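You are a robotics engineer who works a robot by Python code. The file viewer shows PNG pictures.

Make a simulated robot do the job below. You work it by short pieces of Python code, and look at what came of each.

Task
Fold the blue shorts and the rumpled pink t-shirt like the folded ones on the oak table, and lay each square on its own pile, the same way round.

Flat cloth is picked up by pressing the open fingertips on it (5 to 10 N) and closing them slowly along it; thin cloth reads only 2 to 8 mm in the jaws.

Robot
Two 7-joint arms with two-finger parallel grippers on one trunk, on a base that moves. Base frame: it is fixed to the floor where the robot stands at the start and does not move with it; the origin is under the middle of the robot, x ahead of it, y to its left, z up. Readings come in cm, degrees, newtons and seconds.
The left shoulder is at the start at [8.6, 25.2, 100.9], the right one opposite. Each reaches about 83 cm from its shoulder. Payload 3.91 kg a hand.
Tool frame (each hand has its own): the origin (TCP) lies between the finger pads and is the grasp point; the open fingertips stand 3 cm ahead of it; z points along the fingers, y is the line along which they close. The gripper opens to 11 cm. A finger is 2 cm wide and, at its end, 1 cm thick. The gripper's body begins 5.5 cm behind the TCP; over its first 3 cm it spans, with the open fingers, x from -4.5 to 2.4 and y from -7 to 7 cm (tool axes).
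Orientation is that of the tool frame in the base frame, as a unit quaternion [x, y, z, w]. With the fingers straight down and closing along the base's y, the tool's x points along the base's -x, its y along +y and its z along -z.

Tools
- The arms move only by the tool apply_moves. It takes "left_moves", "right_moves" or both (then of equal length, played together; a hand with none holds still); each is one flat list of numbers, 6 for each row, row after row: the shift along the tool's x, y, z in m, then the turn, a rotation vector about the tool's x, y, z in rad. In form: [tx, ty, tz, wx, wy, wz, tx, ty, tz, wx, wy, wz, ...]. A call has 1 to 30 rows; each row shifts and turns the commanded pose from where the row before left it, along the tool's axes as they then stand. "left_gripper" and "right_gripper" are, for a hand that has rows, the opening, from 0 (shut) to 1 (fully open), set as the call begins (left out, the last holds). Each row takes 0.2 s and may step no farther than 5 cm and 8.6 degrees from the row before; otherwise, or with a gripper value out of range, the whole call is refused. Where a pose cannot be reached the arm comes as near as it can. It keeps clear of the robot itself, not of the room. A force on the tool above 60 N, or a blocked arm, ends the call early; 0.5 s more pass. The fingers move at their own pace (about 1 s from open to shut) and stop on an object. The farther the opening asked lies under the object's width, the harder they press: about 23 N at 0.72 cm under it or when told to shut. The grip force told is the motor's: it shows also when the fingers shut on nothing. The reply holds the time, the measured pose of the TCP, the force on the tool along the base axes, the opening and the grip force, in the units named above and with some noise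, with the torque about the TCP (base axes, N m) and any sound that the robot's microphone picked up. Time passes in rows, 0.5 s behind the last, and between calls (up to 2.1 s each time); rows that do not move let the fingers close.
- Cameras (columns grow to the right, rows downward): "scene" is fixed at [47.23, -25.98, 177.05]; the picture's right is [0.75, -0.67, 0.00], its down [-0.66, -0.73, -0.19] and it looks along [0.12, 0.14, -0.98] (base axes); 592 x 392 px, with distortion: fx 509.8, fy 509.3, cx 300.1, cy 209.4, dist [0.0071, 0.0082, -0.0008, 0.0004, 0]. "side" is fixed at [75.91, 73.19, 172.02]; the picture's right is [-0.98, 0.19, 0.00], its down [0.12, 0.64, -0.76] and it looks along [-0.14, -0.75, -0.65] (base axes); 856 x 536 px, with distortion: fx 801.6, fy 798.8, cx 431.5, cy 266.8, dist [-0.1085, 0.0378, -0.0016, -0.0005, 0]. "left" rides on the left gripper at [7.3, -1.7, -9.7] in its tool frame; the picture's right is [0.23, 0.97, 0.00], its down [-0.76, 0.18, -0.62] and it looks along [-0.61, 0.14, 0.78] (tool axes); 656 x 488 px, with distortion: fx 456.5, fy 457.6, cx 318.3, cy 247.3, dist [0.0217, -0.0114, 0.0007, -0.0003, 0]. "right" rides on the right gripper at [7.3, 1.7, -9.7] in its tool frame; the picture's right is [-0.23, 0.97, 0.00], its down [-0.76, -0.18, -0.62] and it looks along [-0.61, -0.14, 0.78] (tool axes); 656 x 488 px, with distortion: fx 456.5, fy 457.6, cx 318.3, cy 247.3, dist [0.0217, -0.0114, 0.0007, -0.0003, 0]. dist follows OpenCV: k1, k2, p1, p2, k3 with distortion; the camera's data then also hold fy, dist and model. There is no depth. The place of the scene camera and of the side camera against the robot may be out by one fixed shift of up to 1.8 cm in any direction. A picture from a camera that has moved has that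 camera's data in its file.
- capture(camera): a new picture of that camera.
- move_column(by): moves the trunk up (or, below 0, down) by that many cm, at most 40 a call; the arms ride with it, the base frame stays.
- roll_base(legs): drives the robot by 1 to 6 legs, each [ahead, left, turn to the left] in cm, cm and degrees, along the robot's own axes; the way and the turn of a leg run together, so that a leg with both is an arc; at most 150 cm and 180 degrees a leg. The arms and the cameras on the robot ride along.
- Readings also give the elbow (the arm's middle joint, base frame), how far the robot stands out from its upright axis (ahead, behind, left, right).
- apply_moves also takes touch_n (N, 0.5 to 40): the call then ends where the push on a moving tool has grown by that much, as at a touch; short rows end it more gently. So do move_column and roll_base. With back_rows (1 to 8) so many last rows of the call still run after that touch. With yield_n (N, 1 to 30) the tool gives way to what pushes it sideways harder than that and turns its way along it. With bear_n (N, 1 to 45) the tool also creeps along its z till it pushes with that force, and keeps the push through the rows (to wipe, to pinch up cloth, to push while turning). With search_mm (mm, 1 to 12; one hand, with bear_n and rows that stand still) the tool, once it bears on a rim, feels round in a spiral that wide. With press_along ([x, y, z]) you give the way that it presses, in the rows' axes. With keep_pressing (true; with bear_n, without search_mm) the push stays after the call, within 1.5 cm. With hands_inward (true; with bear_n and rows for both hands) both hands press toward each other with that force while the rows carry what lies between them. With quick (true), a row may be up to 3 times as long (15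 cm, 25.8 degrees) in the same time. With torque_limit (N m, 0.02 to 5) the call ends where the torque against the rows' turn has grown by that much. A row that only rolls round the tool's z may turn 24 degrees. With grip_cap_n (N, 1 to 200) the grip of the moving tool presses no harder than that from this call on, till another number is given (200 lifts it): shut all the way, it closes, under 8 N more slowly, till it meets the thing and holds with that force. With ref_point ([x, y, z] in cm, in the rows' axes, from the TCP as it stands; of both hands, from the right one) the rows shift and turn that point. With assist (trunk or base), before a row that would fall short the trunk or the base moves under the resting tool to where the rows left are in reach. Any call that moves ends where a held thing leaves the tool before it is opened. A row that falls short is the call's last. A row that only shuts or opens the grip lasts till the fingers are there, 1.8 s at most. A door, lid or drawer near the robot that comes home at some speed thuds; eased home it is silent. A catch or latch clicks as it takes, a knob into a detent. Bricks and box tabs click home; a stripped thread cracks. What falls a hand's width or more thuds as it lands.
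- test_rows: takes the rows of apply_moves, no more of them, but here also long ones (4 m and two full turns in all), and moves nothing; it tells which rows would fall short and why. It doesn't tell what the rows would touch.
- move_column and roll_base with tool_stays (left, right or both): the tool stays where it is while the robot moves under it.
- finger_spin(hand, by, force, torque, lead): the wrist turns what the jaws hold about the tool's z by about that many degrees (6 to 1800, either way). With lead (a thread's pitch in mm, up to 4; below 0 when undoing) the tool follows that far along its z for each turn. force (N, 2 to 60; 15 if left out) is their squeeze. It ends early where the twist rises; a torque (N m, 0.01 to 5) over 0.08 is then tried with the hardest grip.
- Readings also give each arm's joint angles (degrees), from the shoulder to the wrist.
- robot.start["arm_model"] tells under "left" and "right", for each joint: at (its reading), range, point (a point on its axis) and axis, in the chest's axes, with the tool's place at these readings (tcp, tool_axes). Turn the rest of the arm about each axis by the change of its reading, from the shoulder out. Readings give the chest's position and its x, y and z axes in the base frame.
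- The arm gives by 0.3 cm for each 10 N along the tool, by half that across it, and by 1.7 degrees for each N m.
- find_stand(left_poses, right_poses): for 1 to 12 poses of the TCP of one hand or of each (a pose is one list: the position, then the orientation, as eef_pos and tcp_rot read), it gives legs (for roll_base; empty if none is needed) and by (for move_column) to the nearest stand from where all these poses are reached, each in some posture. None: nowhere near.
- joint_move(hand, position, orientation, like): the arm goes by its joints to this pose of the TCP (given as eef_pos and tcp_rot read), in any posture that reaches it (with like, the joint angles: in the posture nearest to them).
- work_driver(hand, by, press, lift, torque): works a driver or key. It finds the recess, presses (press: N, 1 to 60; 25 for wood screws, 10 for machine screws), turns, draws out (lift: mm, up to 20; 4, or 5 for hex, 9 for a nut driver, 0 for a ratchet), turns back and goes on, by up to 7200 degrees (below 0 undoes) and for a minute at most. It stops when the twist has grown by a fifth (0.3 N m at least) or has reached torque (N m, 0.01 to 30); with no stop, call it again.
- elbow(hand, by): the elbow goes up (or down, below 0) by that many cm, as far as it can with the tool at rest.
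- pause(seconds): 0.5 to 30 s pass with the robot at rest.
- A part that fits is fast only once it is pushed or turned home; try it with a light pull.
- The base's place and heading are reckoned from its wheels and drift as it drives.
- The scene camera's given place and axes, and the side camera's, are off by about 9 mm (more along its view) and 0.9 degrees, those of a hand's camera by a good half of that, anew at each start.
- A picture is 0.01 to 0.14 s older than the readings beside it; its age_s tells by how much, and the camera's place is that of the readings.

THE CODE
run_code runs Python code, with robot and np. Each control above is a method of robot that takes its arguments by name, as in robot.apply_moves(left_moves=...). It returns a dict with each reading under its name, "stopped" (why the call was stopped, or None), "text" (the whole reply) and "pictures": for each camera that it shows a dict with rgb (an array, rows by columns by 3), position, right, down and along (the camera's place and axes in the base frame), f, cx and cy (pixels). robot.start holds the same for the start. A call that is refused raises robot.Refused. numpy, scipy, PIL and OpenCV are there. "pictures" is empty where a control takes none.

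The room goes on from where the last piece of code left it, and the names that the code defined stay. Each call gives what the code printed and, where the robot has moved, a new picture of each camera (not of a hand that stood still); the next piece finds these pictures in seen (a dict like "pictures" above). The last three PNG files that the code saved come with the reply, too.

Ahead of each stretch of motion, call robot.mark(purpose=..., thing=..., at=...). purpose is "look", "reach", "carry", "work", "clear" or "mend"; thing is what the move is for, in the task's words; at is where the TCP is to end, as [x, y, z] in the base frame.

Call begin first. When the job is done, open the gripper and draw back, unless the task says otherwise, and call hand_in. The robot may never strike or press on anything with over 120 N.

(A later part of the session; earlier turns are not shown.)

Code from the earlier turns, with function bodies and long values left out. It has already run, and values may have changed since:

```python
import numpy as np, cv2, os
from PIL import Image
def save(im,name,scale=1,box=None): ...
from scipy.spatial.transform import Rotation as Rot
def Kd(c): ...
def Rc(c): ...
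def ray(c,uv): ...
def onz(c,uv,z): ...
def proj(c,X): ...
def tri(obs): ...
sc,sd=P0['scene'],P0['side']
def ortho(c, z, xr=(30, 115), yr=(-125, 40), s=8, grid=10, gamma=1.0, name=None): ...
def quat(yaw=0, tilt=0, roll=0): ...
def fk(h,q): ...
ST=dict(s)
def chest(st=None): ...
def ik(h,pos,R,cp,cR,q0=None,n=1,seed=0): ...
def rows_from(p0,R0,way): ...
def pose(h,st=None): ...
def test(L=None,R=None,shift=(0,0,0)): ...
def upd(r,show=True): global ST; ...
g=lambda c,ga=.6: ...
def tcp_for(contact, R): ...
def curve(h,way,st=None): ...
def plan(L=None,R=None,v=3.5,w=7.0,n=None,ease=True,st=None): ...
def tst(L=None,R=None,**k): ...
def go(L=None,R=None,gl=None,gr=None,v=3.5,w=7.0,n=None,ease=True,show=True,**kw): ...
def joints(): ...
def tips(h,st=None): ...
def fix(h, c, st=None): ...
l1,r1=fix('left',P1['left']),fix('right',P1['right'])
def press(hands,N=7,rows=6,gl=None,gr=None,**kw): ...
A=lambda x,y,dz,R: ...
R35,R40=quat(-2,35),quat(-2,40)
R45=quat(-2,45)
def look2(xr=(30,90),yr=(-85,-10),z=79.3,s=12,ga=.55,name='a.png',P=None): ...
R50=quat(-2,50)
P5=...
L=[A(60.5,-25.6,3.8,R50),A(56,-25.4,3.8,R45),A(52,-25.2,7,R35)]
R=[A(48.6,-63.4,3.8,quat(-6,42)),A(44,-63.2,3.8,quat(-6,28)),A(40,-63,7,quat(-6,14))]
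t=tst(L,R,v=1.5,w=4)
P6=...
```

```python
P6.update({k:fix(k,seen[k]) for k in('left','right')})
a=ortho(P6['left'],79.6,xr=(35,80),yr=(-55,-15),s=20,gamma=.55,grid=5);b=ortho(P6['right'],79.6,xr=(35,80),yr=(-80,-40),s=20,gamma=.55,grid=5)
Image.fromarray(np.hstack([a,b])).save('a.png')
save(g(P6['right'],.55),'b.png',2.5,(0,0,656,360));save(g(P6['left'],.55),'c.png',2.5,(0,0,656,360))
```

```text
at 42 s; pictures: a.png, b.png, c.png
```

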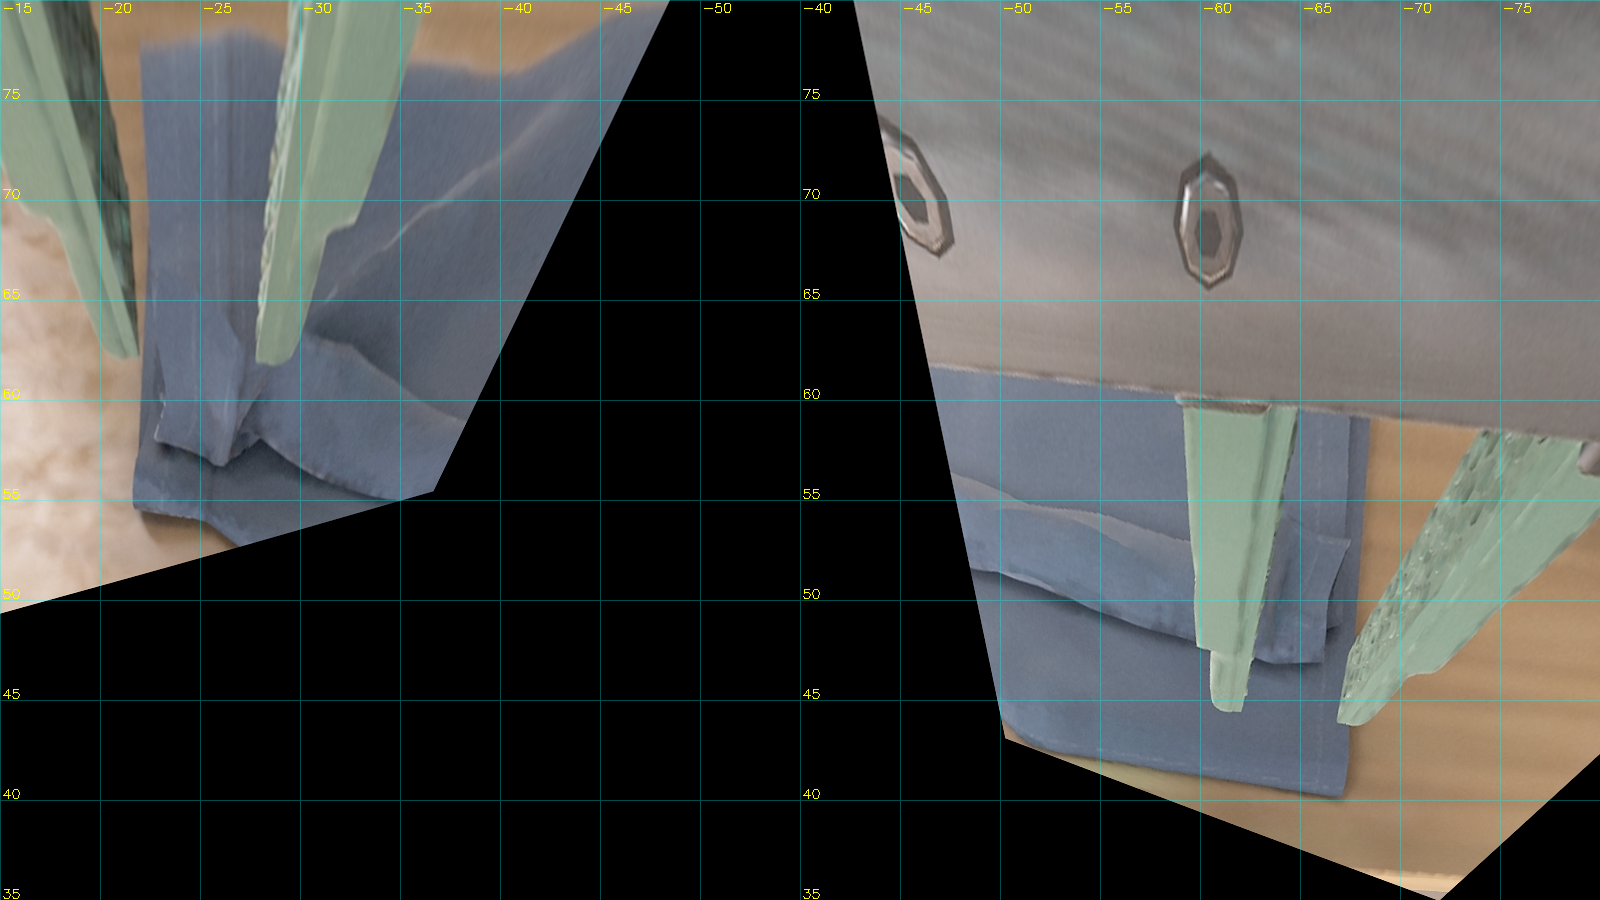

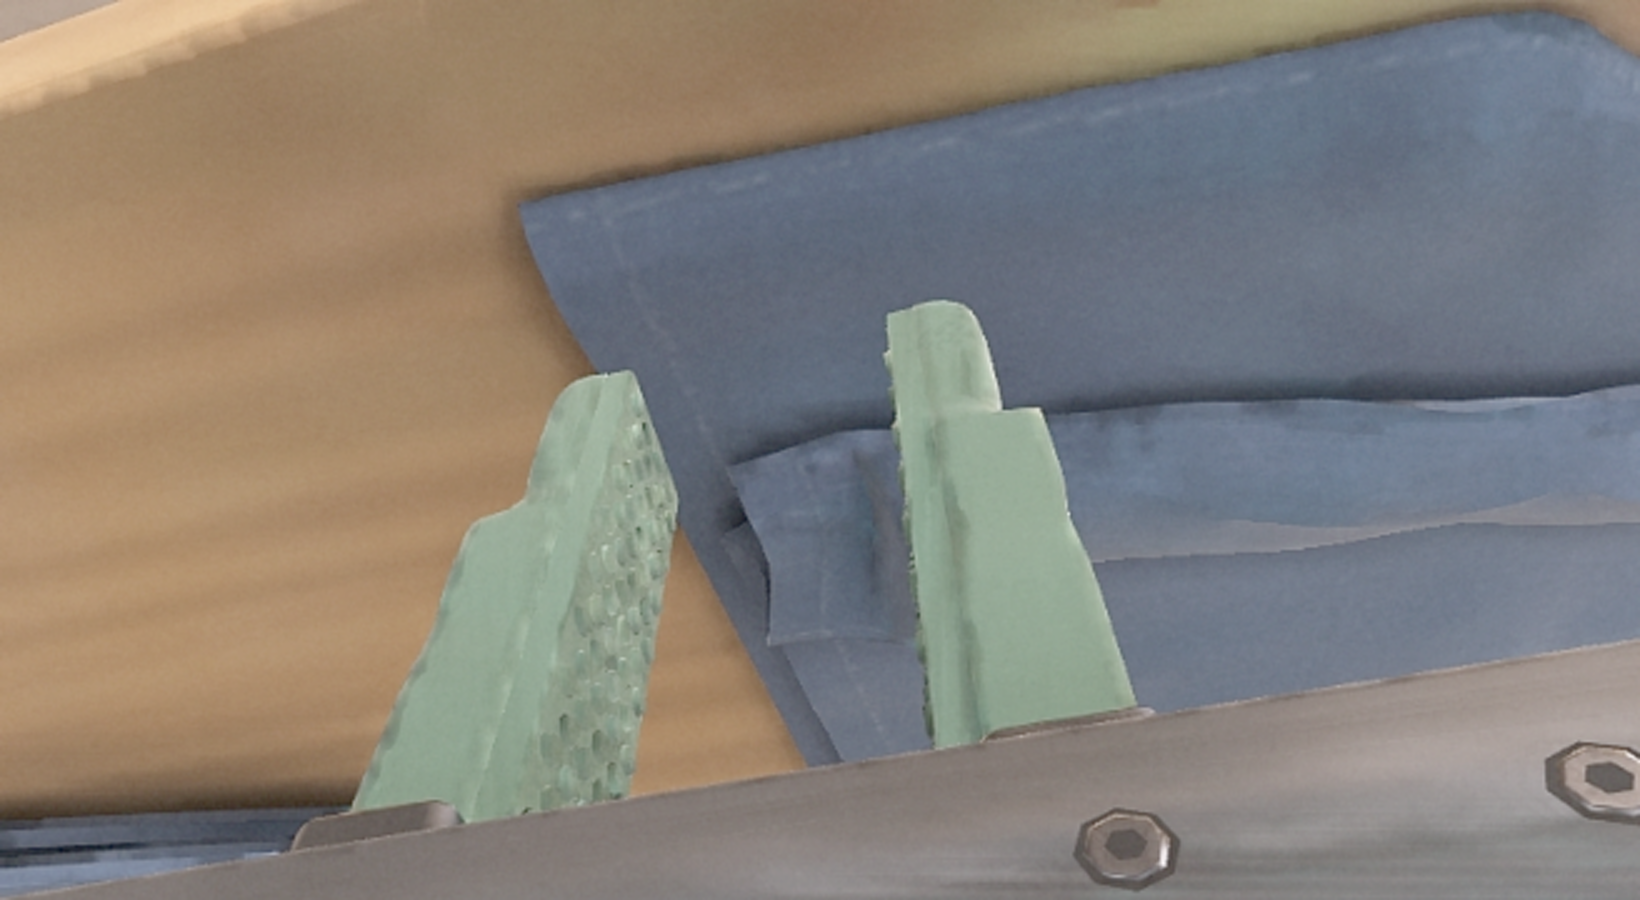

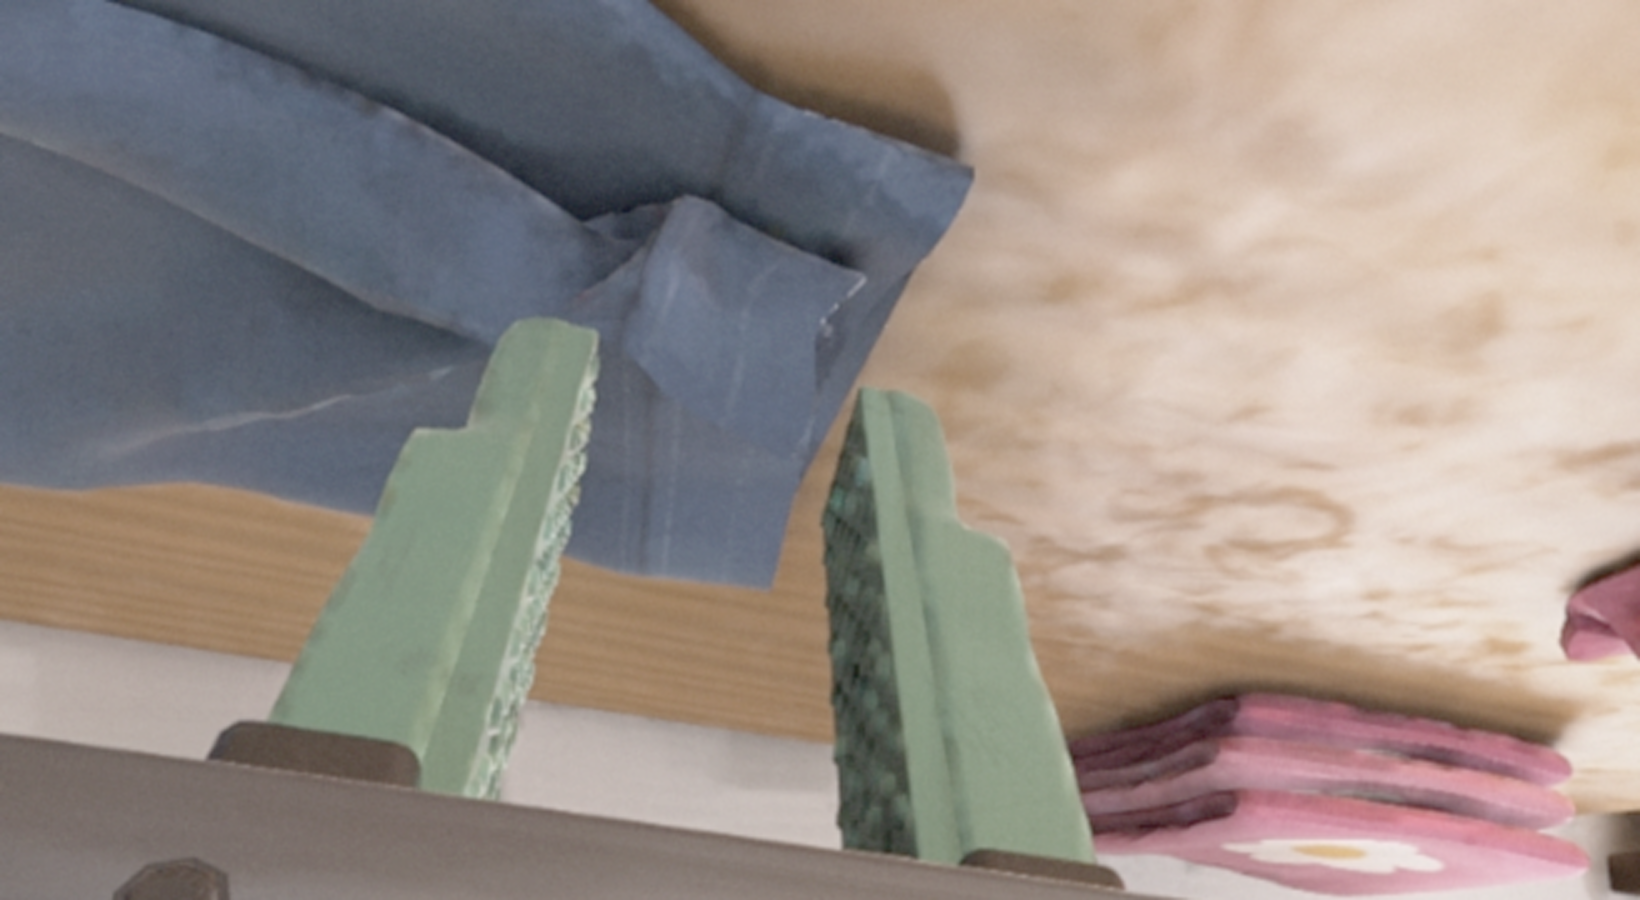

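```python
robot.mark(purpose='mend',thing='blue shorts (stroke out the turned-back edge)',at=[50,-29,84])
Rs=quat(-12,-3)
Z=lambda x,y,z,R:(tcp_for([x,y,z],R),R)
L=[Z(59,-29,85,quat(-8,15)),Z(63.5,-31,82.5,Rs),Z(64,-31.2,79.2,Rs)];R=[Z(49,-60,85,quat(-10,5)),Z(56,-58.2,82.5,Rs),Z(56.5,-58.2,79.4,Rs)]
t=tst(L,R,v=3);print(t)
if 'short' not in t:
    go(L,R,gl=11,gr=11,v=3)
    if max(ST['left_wrist_force'][2],ST['right_wrist_force'][2])<1.5:
        go([Z(57,-30,79.2,Rs)],[Z(48,-57,79.4,Rs)],v=1.2)
    P7=look2();save(g(P7['side'],.5),'b.png',4,(280,100,600,340))
```

```text
9 rows: every row is in reach
t 44.2 L [63.91, -31.19, 82.17] F[0.2, 0.3, -0.1] gap 11.0 g 0.0 | R [56.44, -58.21, 82.3] F[-0.2, -0.4, 0.3] gap 11.0 g 0.0 | stopped: None
    ["left joints allow a turn about the tool's z of: [200.0, -140.0]", "right joints allow a turn about the tool's z of: [100.0, -240.0]"]
t 46.7 L [56.98, -29.93, 82.19] F[-0.1, 0.5, 0.1] gap 11.0 g 0.0 | R [47.99, -57.04, 82.35] F[0.3, 0.1, 0.0] gap 11.0 g 0.0 | stopped: None
    ["left joints allow a turn about the tool's z of: [210.0, -130.0]", "right joints allow a turn about the tool's z of: [90.0, -250.0]"]
at 47 s; pictures: scene, right, left, side, a.png, b.png
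```

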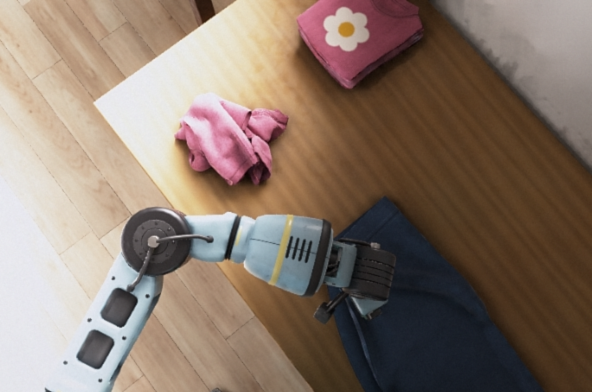

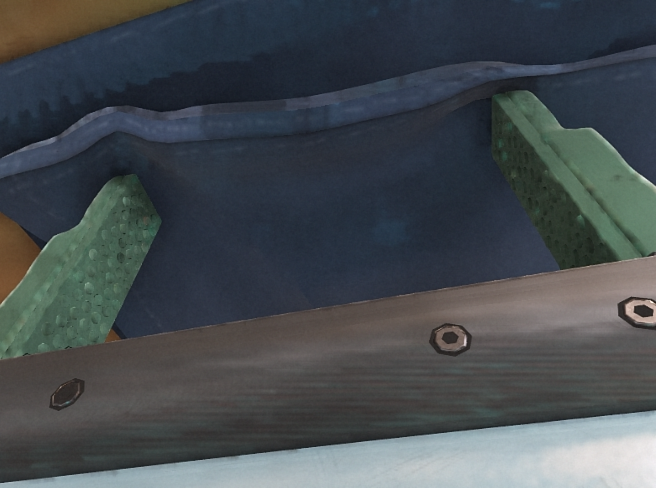

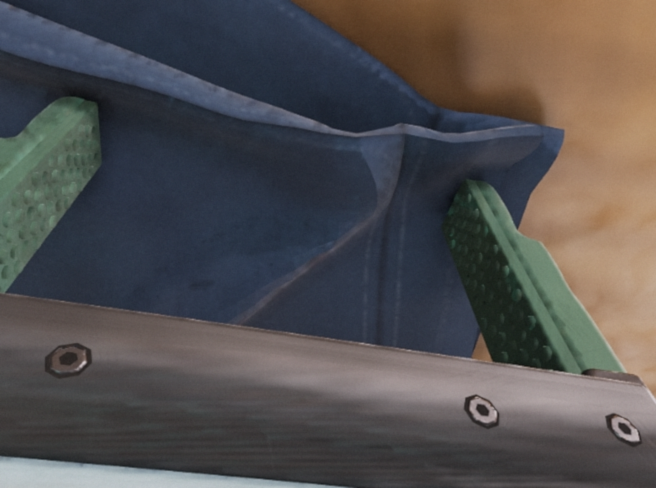

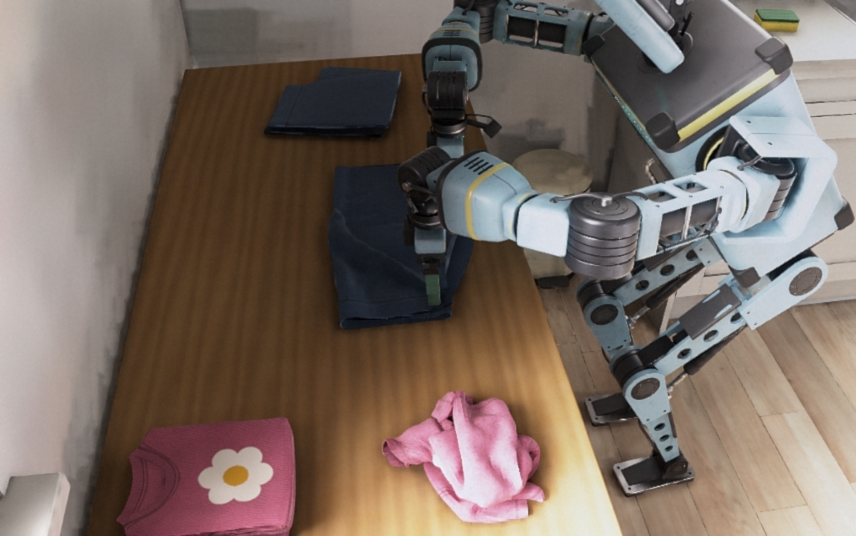

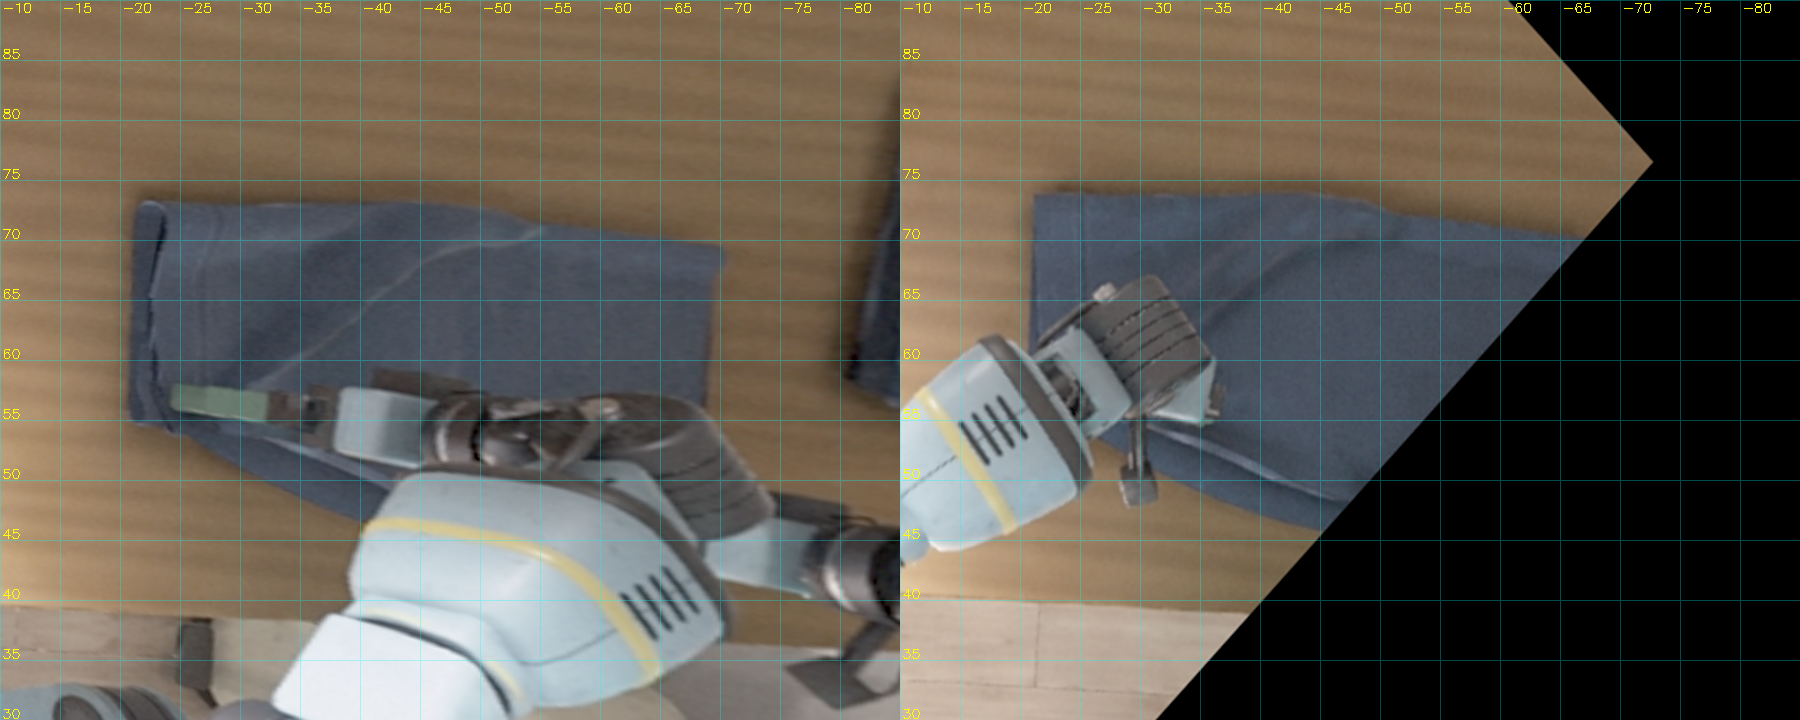

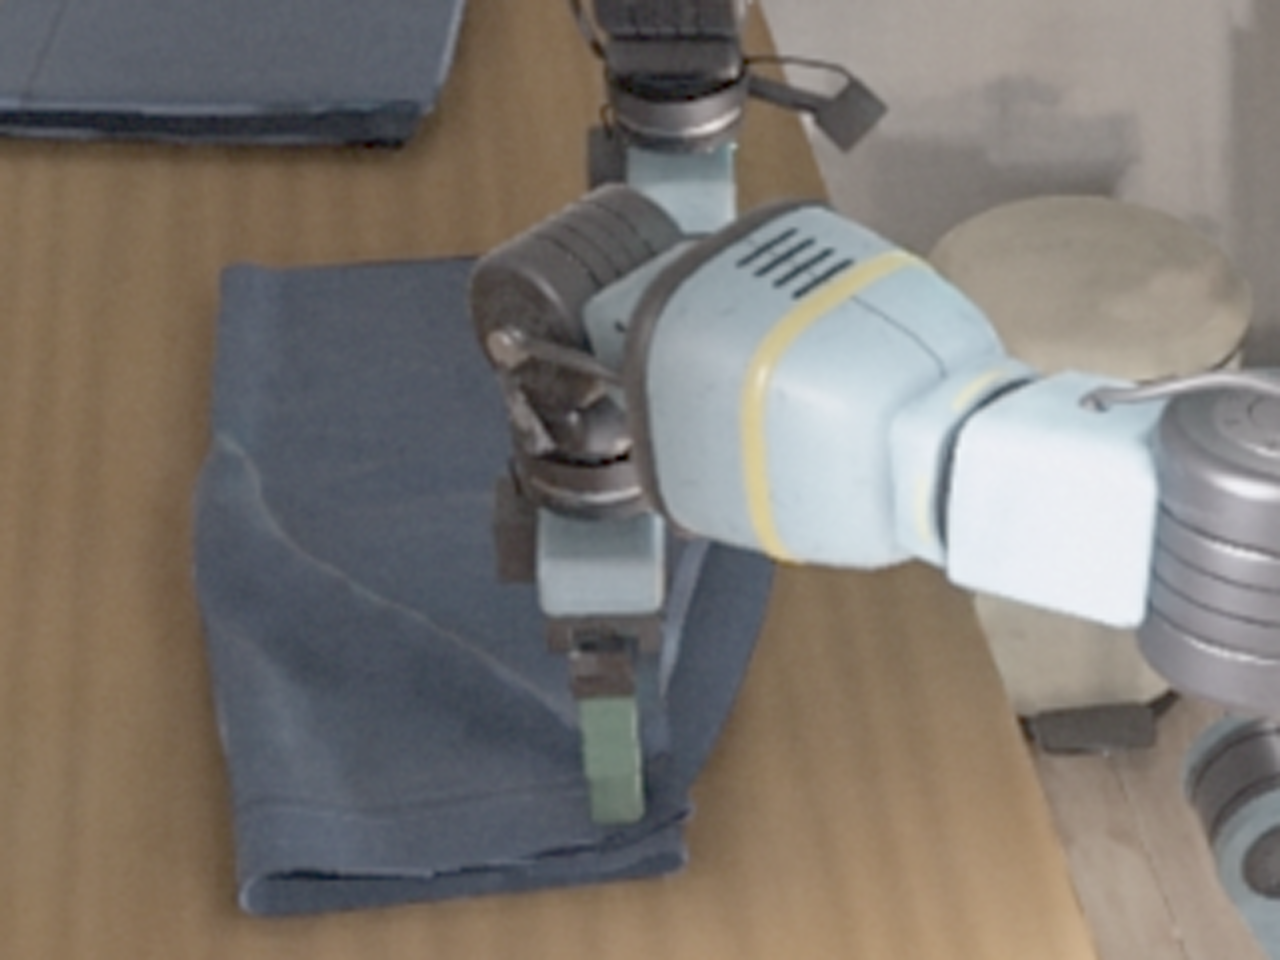

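```python
go([Z(52,-29.2,79.6,Rs),Z(49,-28.5,80.2,Rs),Z(48,-25,86,Rs)],[Z(43,-56.3,79.5,Rs),Z(40,-56,79.9,Rs),Z(39,-55,86,Rs)],v=1.5)
P7=look2();save(g(P7['side'],.5),'b.png',4,(280,100,600,340));joints()
```

```text
t 49.8 L [47.89, -25.02, 89.0] F[-0.2, 0.3, 0.4] gap 11.0 g 0.0 | R [38.88, -54.89, 89.04] F[0.1, 0.0, -0.2] gap 11.0 g 0.1 | stopped: None
    ["left joints allow a turn about the tool's z of: [220.0, -120.0]", "right joints allow a turn about the tool's z of: [70.0, -270.0]"]
left [141.9, 41.4, -99.2, 108.6, 104.5, -89.8, 53.7] elbow [33.41, 1.49, 108.4]
right [136.1, 35.6, -88.6, 124.0, 104.4, -91.2, 101.0] elbow [36.29, -85.61, 106.69]
chest [6.14, -43.67, 102.27] base [-0.84, -43.92, 0.3]
at 50 s; pictures: scene, right, left, side, a.png, b.png
```

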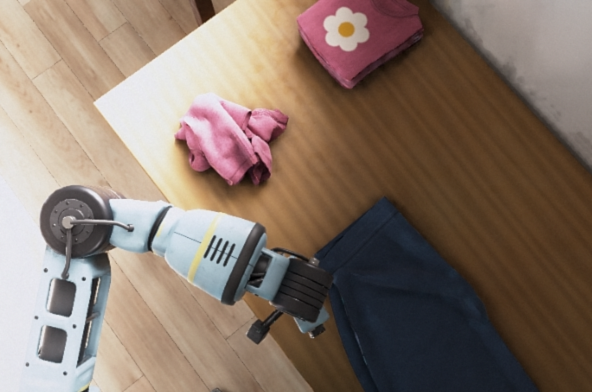

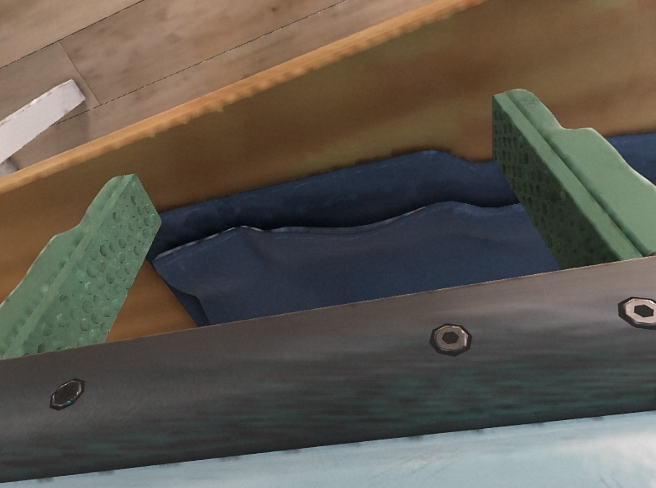

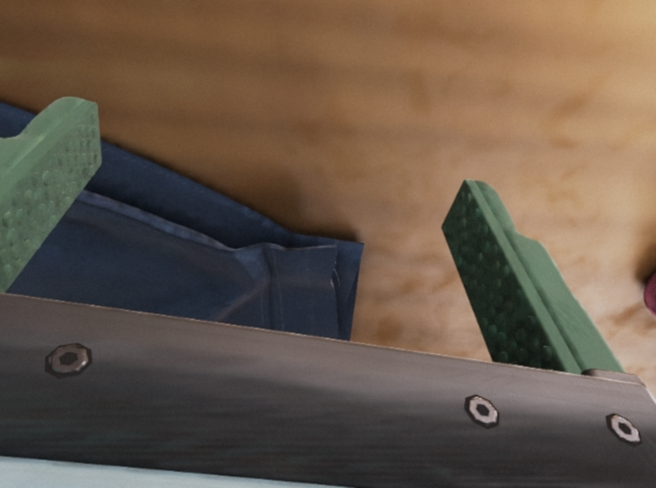

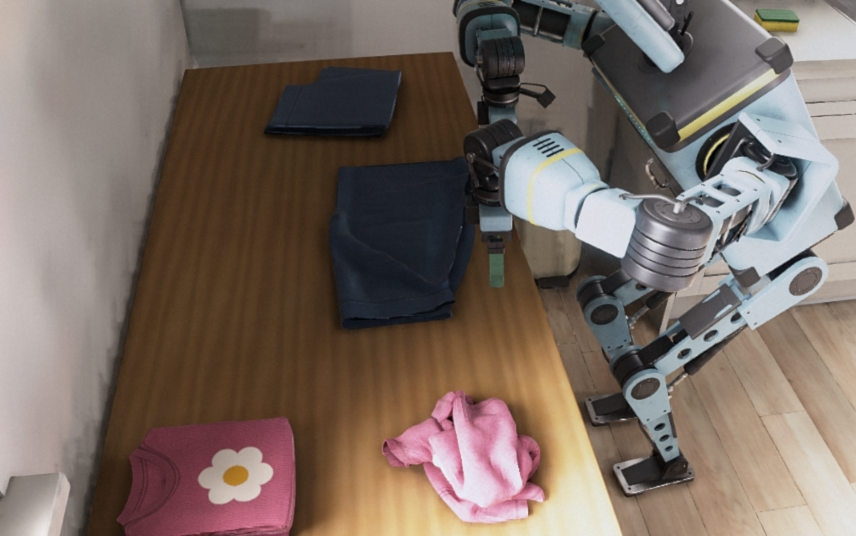

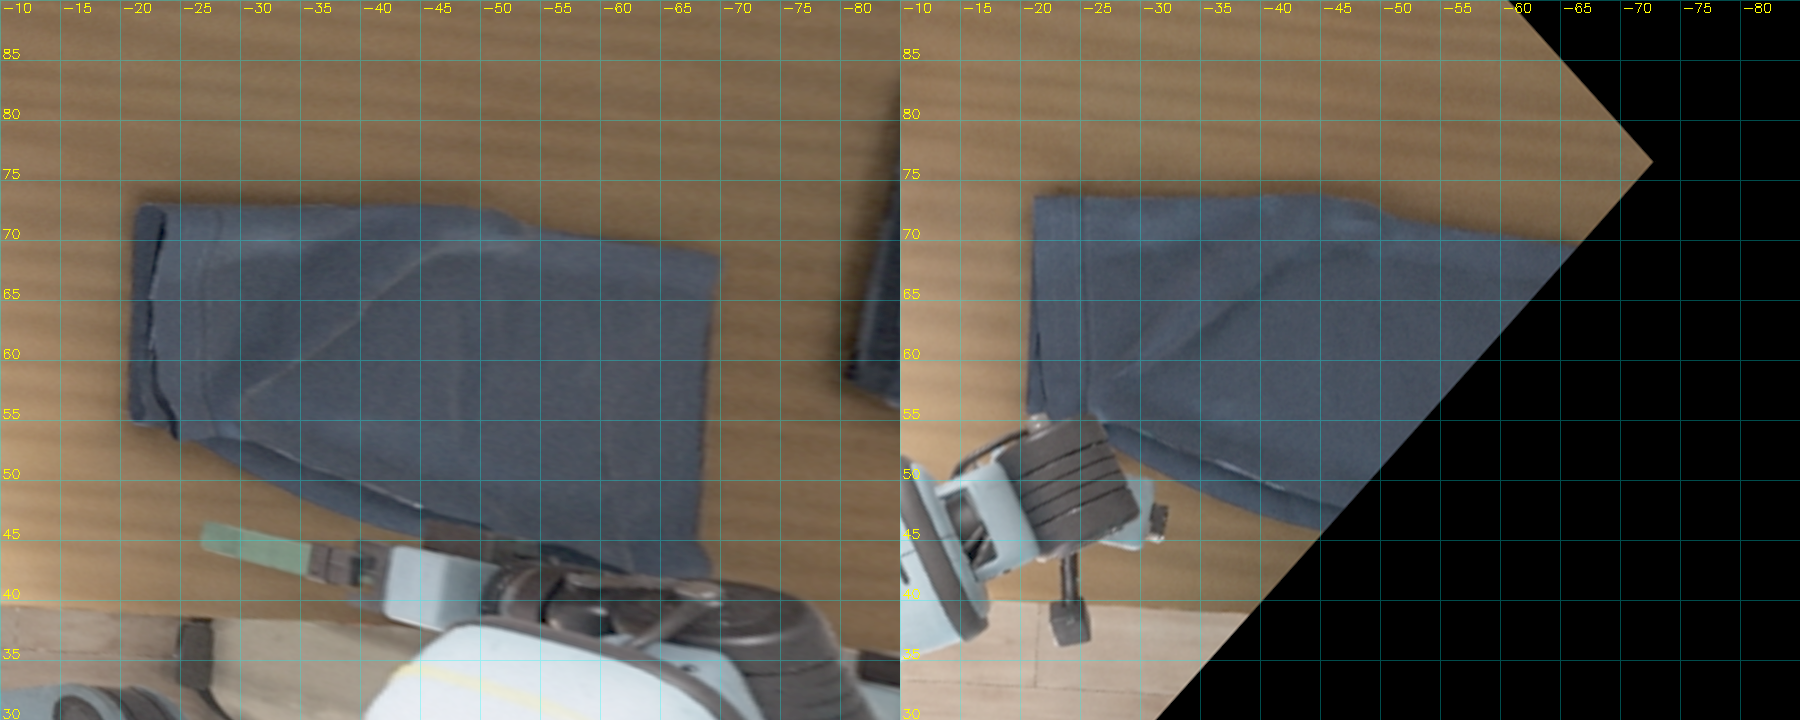

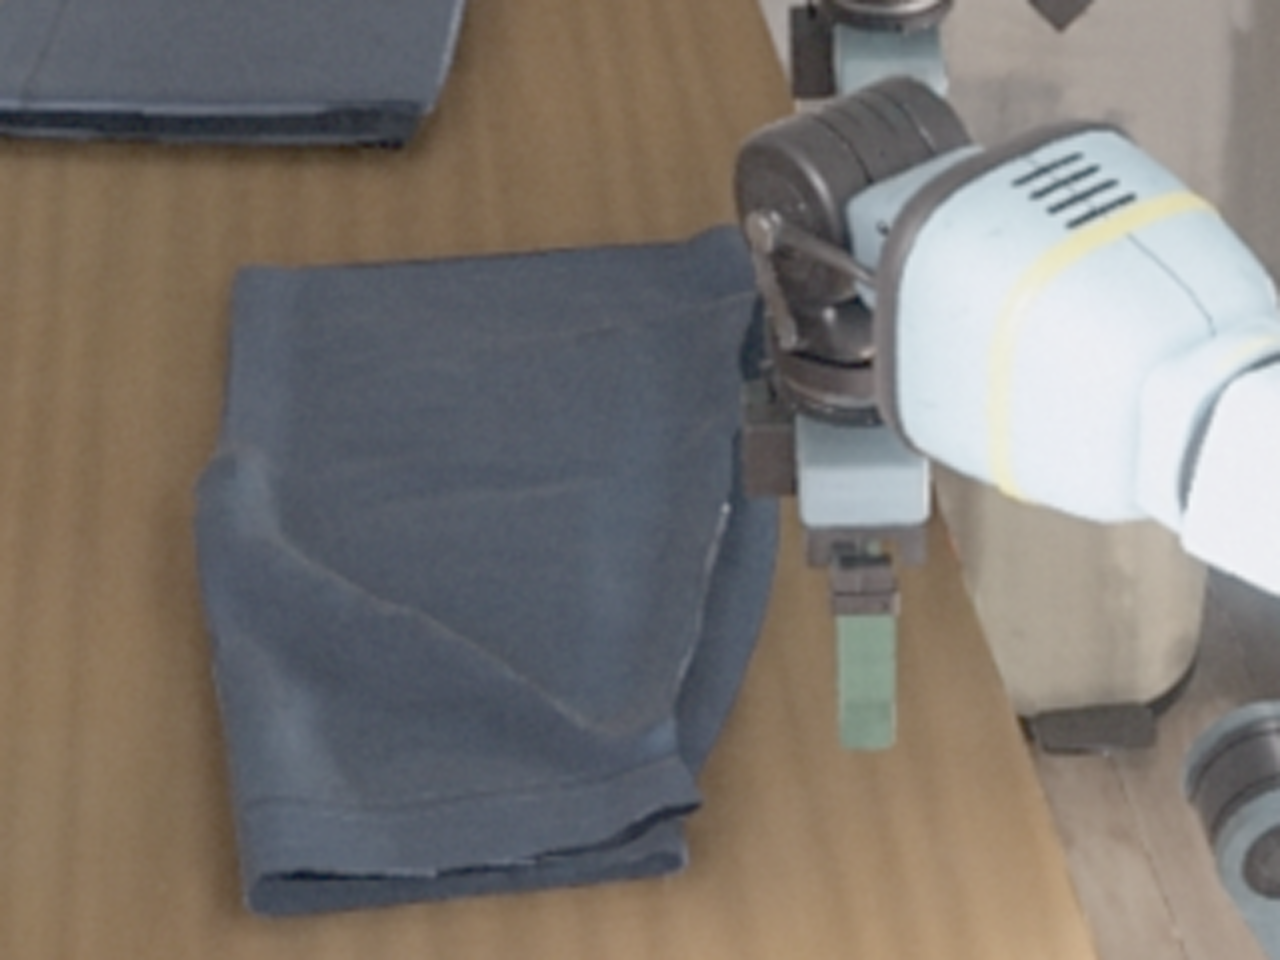

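```python
P7.update({k:fix(k,seen[k]) for k in('left','right')})
def RQ(yaw,lean_dir,lean):
    # vertical tool at yaw, then pointed by 'lean' degrees toward the compass direction lean_dir
    ax=np.array([np.sin(np.radians(lean_dir)),-np.cos(np.radians(lean_dir)),0])
    return Rot.from_rotvec(ax*np.radians(lean))*quat(yaw)
print(RQ(0,0,30).as_matrix().round(2))
def test2(L=None,R=None,base=None):
    # as if the base stood at base=(x,y,heading)
    b0=ST['robot x, y, heading'];kw={}
    Tn=Rot.from_euler('z',b0[2]-base[2],degrees=True)
    for h,w in (('left',L),('right',R)):
        if w:
            w2=[(Tn.apply(np.array(p,float)-[base[0],base[1],0])+[b0[0],b0[1],0],Tn*r) for p,r in w]
            kw[h+'_moves']=rows_from(*pose(h),w2)
    return robot.test_rows(**kw)['text']
flip=[Z(63.7,-22,88,quat(-92,30)),Z(63.7,-24.3,78.8,quat(-92,35)),Z(63,-45,99,quat(-92,0)),Z(62.3,-60,89,quat(-92,-30)),Z(62,-69.5,83,quat(-92,-48))]
for b in ((18,-70,0),(20,-66,0),(18,-72,-10)):
    print(b,test2(flip,[([b[0]+35,b[1]-40,100],quat(-10))]*5,b))
for b in ((18,-34,0),(20,-36,0)):
    flipR=[(p,r*Rot.from_euler('z',180,degrees=True)) for p,r in flip]
    print('R',b,test2([([b[0]+40,b[1]+45,100],quat(0))]*5,flip,b)); print('R180',b,test2([([b[0]+40,b[1]+45,100],quat(0))]*5,flipR,b))
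ortho(P7['side'],82.3,xr=(40,95),yr=(-125,-65),s=16,gamma=.55,grid=5,name='a.png')
print(tri([(r1,(317,242)),(sd,(250+165/9,55+637/9))]))
```

```text
[[-0.87  0.    0.5 ]
 [ 0.    1.    0.  ]
 [-0.5   0.   -0.87]]
(18, -70, 0) left hand would fall short: row 5 (row 5: the arm would meet the robot's body; short by 2.9 cm and 4.0 degrees; no clear posture reaches the last pose from here; it does with the base -7.1 cm ahead and -7.1 to the left; it does with the tool turned by [-21.0, 15.0, 16.0] degrees about the base axes; with assist the robot looks for a place from which the rows are in reach)
(20, -66, 0) left hand would fall short: row 5 (row 5: the arm would meet the robot's body; short by 5.8 cm and 9.0 degrees; no clear posture reaches the last pose from here; it does with the base -7.1 cm ahead and -7.1 to the left and the trunk moved by 15.0; with assist the robot looks for a place from which the rows are in reach)
(18, -72, -10) every row is in reach
R (18, -34, 0) right hand would fall short: row 1, 2, 3 (row 1: the arm would meet the robot's body; short by 6.6 cm and 23.0 degrees; another posture of the arm reaches the last pose; with assist the robot looks for a place from which the rows are in reach)
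R180 (18, -34, 0) right hand would fall short: row 1, 2, 3 (row 1: the arm would meet the robot's body; short by 6.1 cm and 25.0 degrees; another posture of the arm reaches the last pose; with assist the robot looks for a place from which the rows are in reach)
R (20, -36, 0) right hand would fall short: row 1, 2, 3 (row 1: the arm would meet the robot's body; short by 7.9 cm and 26.0 degrees; another posture of the arm reaches the last pose; with assist the robot looks for a place from which the rows are in reach)
R180 (20, -36, 0) right hand would fall short: row 1, 2, 3 (row 1: the arm would meet the robot's body; short by 8.0 cm and 31.0 degrees; another posture of the arm reaches the last pose; with assist the robot looks for a place from which the rows are in reach)
(array([ 82.67, -86.03,  81.63]), [0.039395495959407945, 0.039395495959409714])
at 50 s; pictures: scene, side, a.png
```

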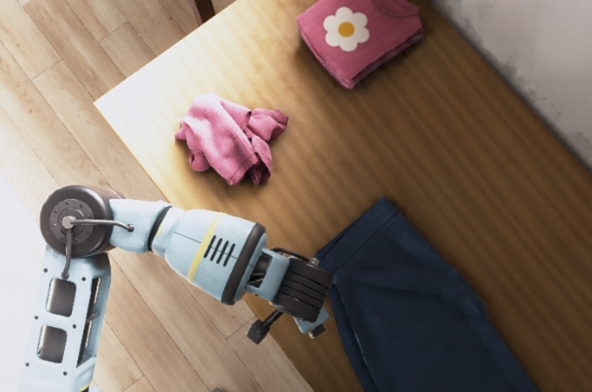

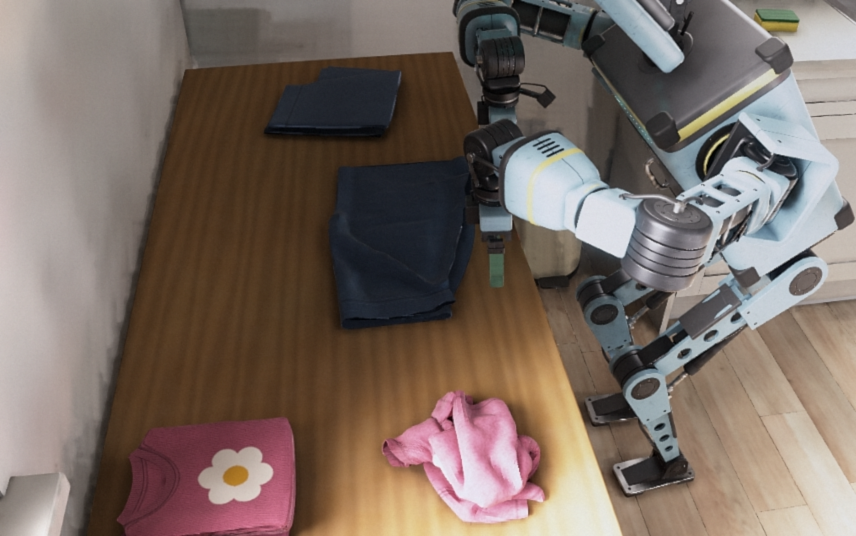

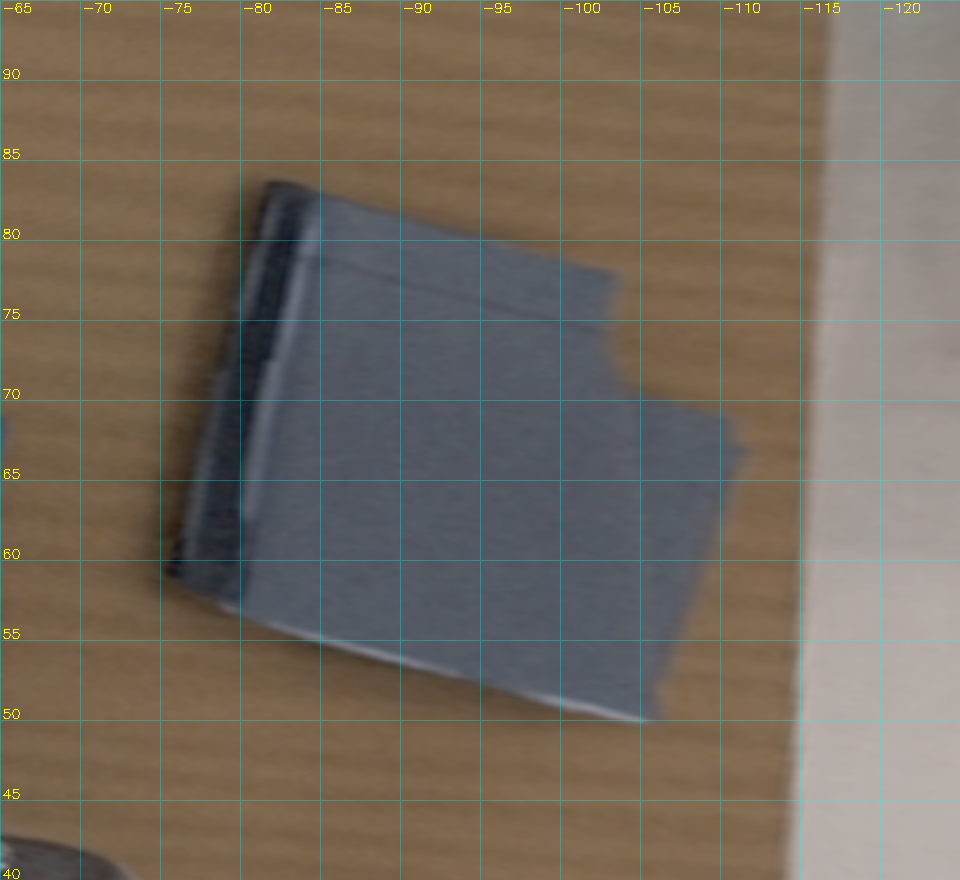

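```python
def ZZ(x,y,z,R): return (np.array([x,y,z],float)-3*R.apply([0,0,1]),R)
Lc=[ZZ(68,-52,86,RQ(-3,-93,10)),ZZ(68,-52,79,RQ(-3,-93,10)),ZZ(67,-72,106,RQ(-3,-93,10)),ZZ(80,-90,109,RQ(75,-15,35)),ZZ(59,-85,85,RQ(75,-15,15))]
Rc_=[ZZ(48,-51,86,RQ(-3,-93,10)),ZZ(48,-51,79,RQ(-3,-93,10)),ZZ(47,-71,106,RQ(-3,-93,10)),ZZ(75,-109,109,RQ(75,-15,35)),ZZ(54,-104,85,RQ(75,-15,15))]
for b in ((18,-72,-10),(15,-72,-10),(14,-74,-12),(14,-70,-15),(12,-72,-15)):
    print(b,'flip:',test2(flip,[([b[0]+30,b[1]-45,100],quat(-10))]*5,b)[:200]);print('   carry:',test2(Lc,Rc_,b))
```

```text
(18, -72, -10) flip: every row is in reach
   carry: left hand would fall short: row 5 (row 5: joint 1, 7 at its end (1 is at the shoulder); short by 9.1 cm and 5.0 degrees; the last pose is in reach with the trunk moved by 20.0 cm; with assist the robot looks for a place from which the rows are in reach)
right hand would fall short: row 1, 2, 3, 4 (row 1: the arm would meet the robot's body; short by 16.3 cm and 9.0 degrees; another posture of the arm reaches the last pose; with assist the robot looks for a place from which the rows are in reach)
(15, -72, -10) flip: every row is in reach
   carry: left hand would fall short: row 5 (row 5: joint 1, 7 at its end (1 is at the shoulder); short by 2.4 cm and 1.0 degrees; the last pose is in reach with the trunk moved by -15.0 cm; with assist the robot looks for a place from which the rows are in reach)
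right hand would fall short: row 1, 2, 3, 4 (row 1: the arm would meet the robot's body; short by 15.9 cm and 9.0 degrees; another posture of the arm reaches the last pose; with assist the robot looks for a place from which the rows are in reach)
(14, -74, -12) flip: every row is in reach
   carry: left hand would fall short: row 5 (row 5: joint 1, 7 at its end (1 is at the shoulder); short by 4.4 cm and 2.0 degrees; another posture of the arm reaches the last pose; with assist the robot looks for a place from which the rows are in reach)
right hand would fall short: row 1, 2, 3, 4 (row 1: the arm would meet the robot's body; short by 18.9 cm and 11.0 degrees; another posture of the arm reaches the last pose; with assist the robot looks for a place from which the rows are in reach)
(14, -70, -15) flip: every row is in reach
   carry: left hand would fall short: row 5 (row 5: joint 1, 7 at its end (1 is at the shoulder); short by 4.6 cm and 2.0 degrees; another posture of the arm reaches the last pose; with assist the robot looks for a place from which the rows are in reach)
right hand would fall short: row 1, 2, 3, 4 (row 1: the arm would meet the robot's body; short by 16.9 cm and 11.0 degrees; another posture of the arm reaches the last pose; with assist the robot looks for a place from which the rows are in reach)
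(12, -72, -15) flip: every row is in reach
   carry: left hand would fall short: row 5 (row 5: joint 1, 7 at its end (1 is at the shoulder); short by 1.3 cm and 0.0 degrees; another posture of the arm reaches the last pose; with assist the robot looks for a place from which the rows are in reach)
right hand would fall short: row 1, 2, 3, 4 (row 1: the arm would meet the robot's body; short by 18.8 cm and 12.0 degrees; another posture of the arm reaches the last pose; with assist the robot looks for a place from which the rows are in reach)
at 50 s; pictures: scene, side
```

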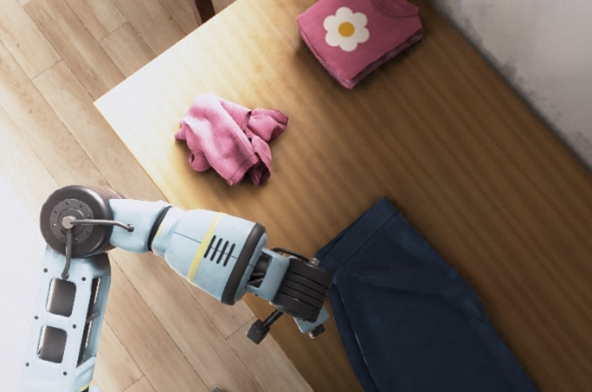

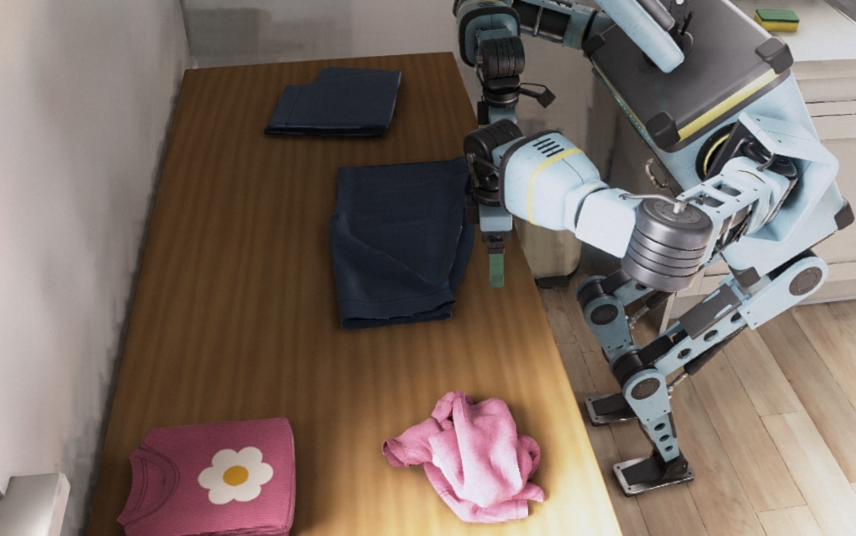

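```python
def leg_to(x,y,hd):
    b=ST['robot x, y, heading'];d=np.array([x-b[0],y-b[1]]);th=np.radians(hd-b[2]);m=np.radians(b[2])+th/2
    k=1 if abs(th)<1e-4 else (th/2)/np.sin(th/2)
    return [float(k*(d[0]*np.cos(m)+d[1]*np.sin(m))),float(k*(-d[0]*np.sin(m)+d[1]*np.cos(m))),float(hd-b[2])]
Rw=quat(-92,32)
robot.mark(purpose='reach',thing='blue shorts (middle of the waistband)',at=[63.7,-23,82])
L=[Z(63.5,-21.5,86,Rw)];R=[([38,-81,100],quat(0))]
t=tst(L,R);print(t)
if 'short' not in t:
    go(L,R,gl=8);joints()
    r=upd(robot.roll_base(legs=[leg_to(14,-73,-12)],tool_stays='left'));joints()
```

```text
15 rows: every row is in reach
t 53.2 L [63.5, -20.64, 88.88] F[0.4, 0.5, 0.4] gap 8.0 g 0.0 | R [37.78, -81.12, 99.86] F[0.0, 0.0, -0.1] gap 11.0 g 0.0 | stopped: None
    ["left joints allow a turn about the tool's z of: [110.0, -260.0]", "right joints allow a turn about the tool's z of: [120.0, -220.0]"]
left [125.1, 39.2, -82.3, 66.2, 116.0, -83.4, -65.3] elbow [35.21, 0.41, 101.42]
right [146.3, 76.6, -79.0, 120.8, 111.9, -113.6, 50.1] elbow [17.82, -100.51, 105.42]
chest [6.16, -43.68, 102.15] base [-0.84, -43.92, 0.3]
t 60.4 L [64.32, -20.97, 88.9] F[0.1, 0.5, 0.3] gap 8.0 g 0.1 | R [42.97, -117.6, 99.83] F[0.0, 0.1, -0.1] gap 11.0 g 0.0 | stopped: None
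left [122.9, 96.2, -81.2, 77.2, 121.3, -100.4, -94.0] elbow [34.8, -16.99, 101.5]
right [146.2, 76.5, -79.0, 120.9, 111.8, -113.5, 50.2] elbow [19.0, -131.88, 105.38]
chest [20.72, -73.91, 102.21] base [14.1, -72.53, -12.7]
at 60 s; pictures: scene, right, left, side
```

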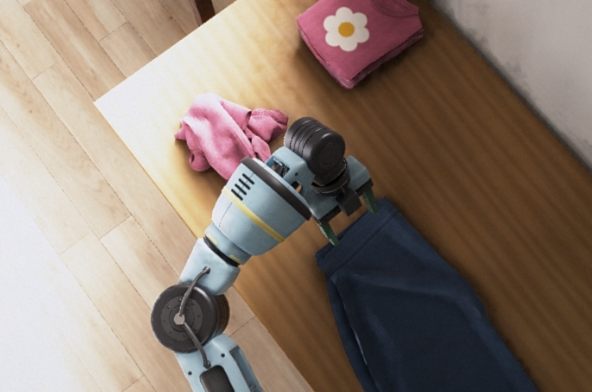

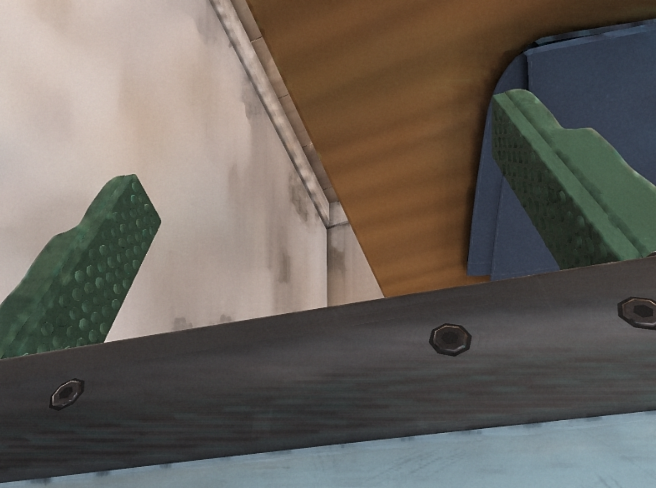

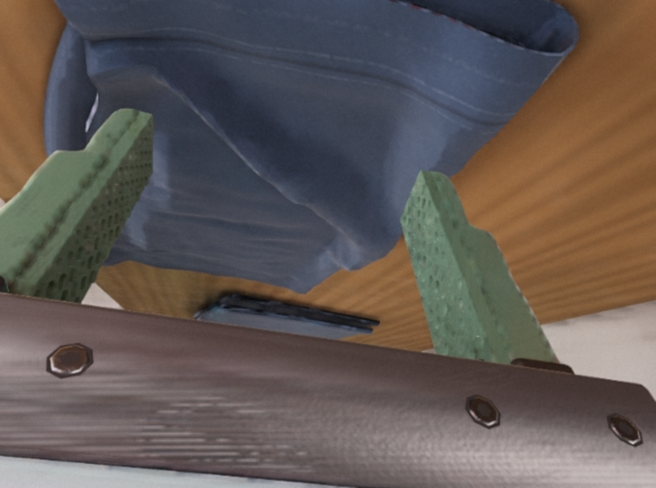

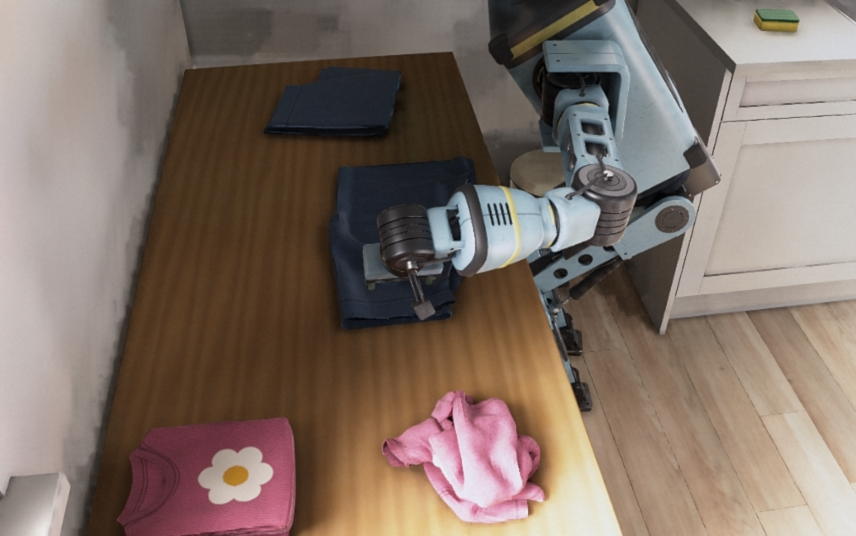

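```python
P8={k:(fix(k,v) if k in('left','right') else v) for k,v in seen.items()}
a=ortho(P8['left'],79.6,xr=(45,80),yr=(-50,-12),s=22,gamma=.7,grid=5);b=ortho(P8['scene'],79.6,xr=(45,80),yr=(-50,-12),s=22,gamma=.55,grid=5)
Image.fromarray(np.hstack([a,b])).save('a.png')
print(proj(P8['scene'],tips('left')));save(g(P8['scene']),'b.png',8,(290,170,420,280))
print(test(flip))
```

```text
[[371.4  210.4 ]
 [378.34 216.49]
 [337.58 237.77]
 [344.1  244.31]]
every row is in reach
at 60 s; pictures: scene, side, a.png, b.png
```

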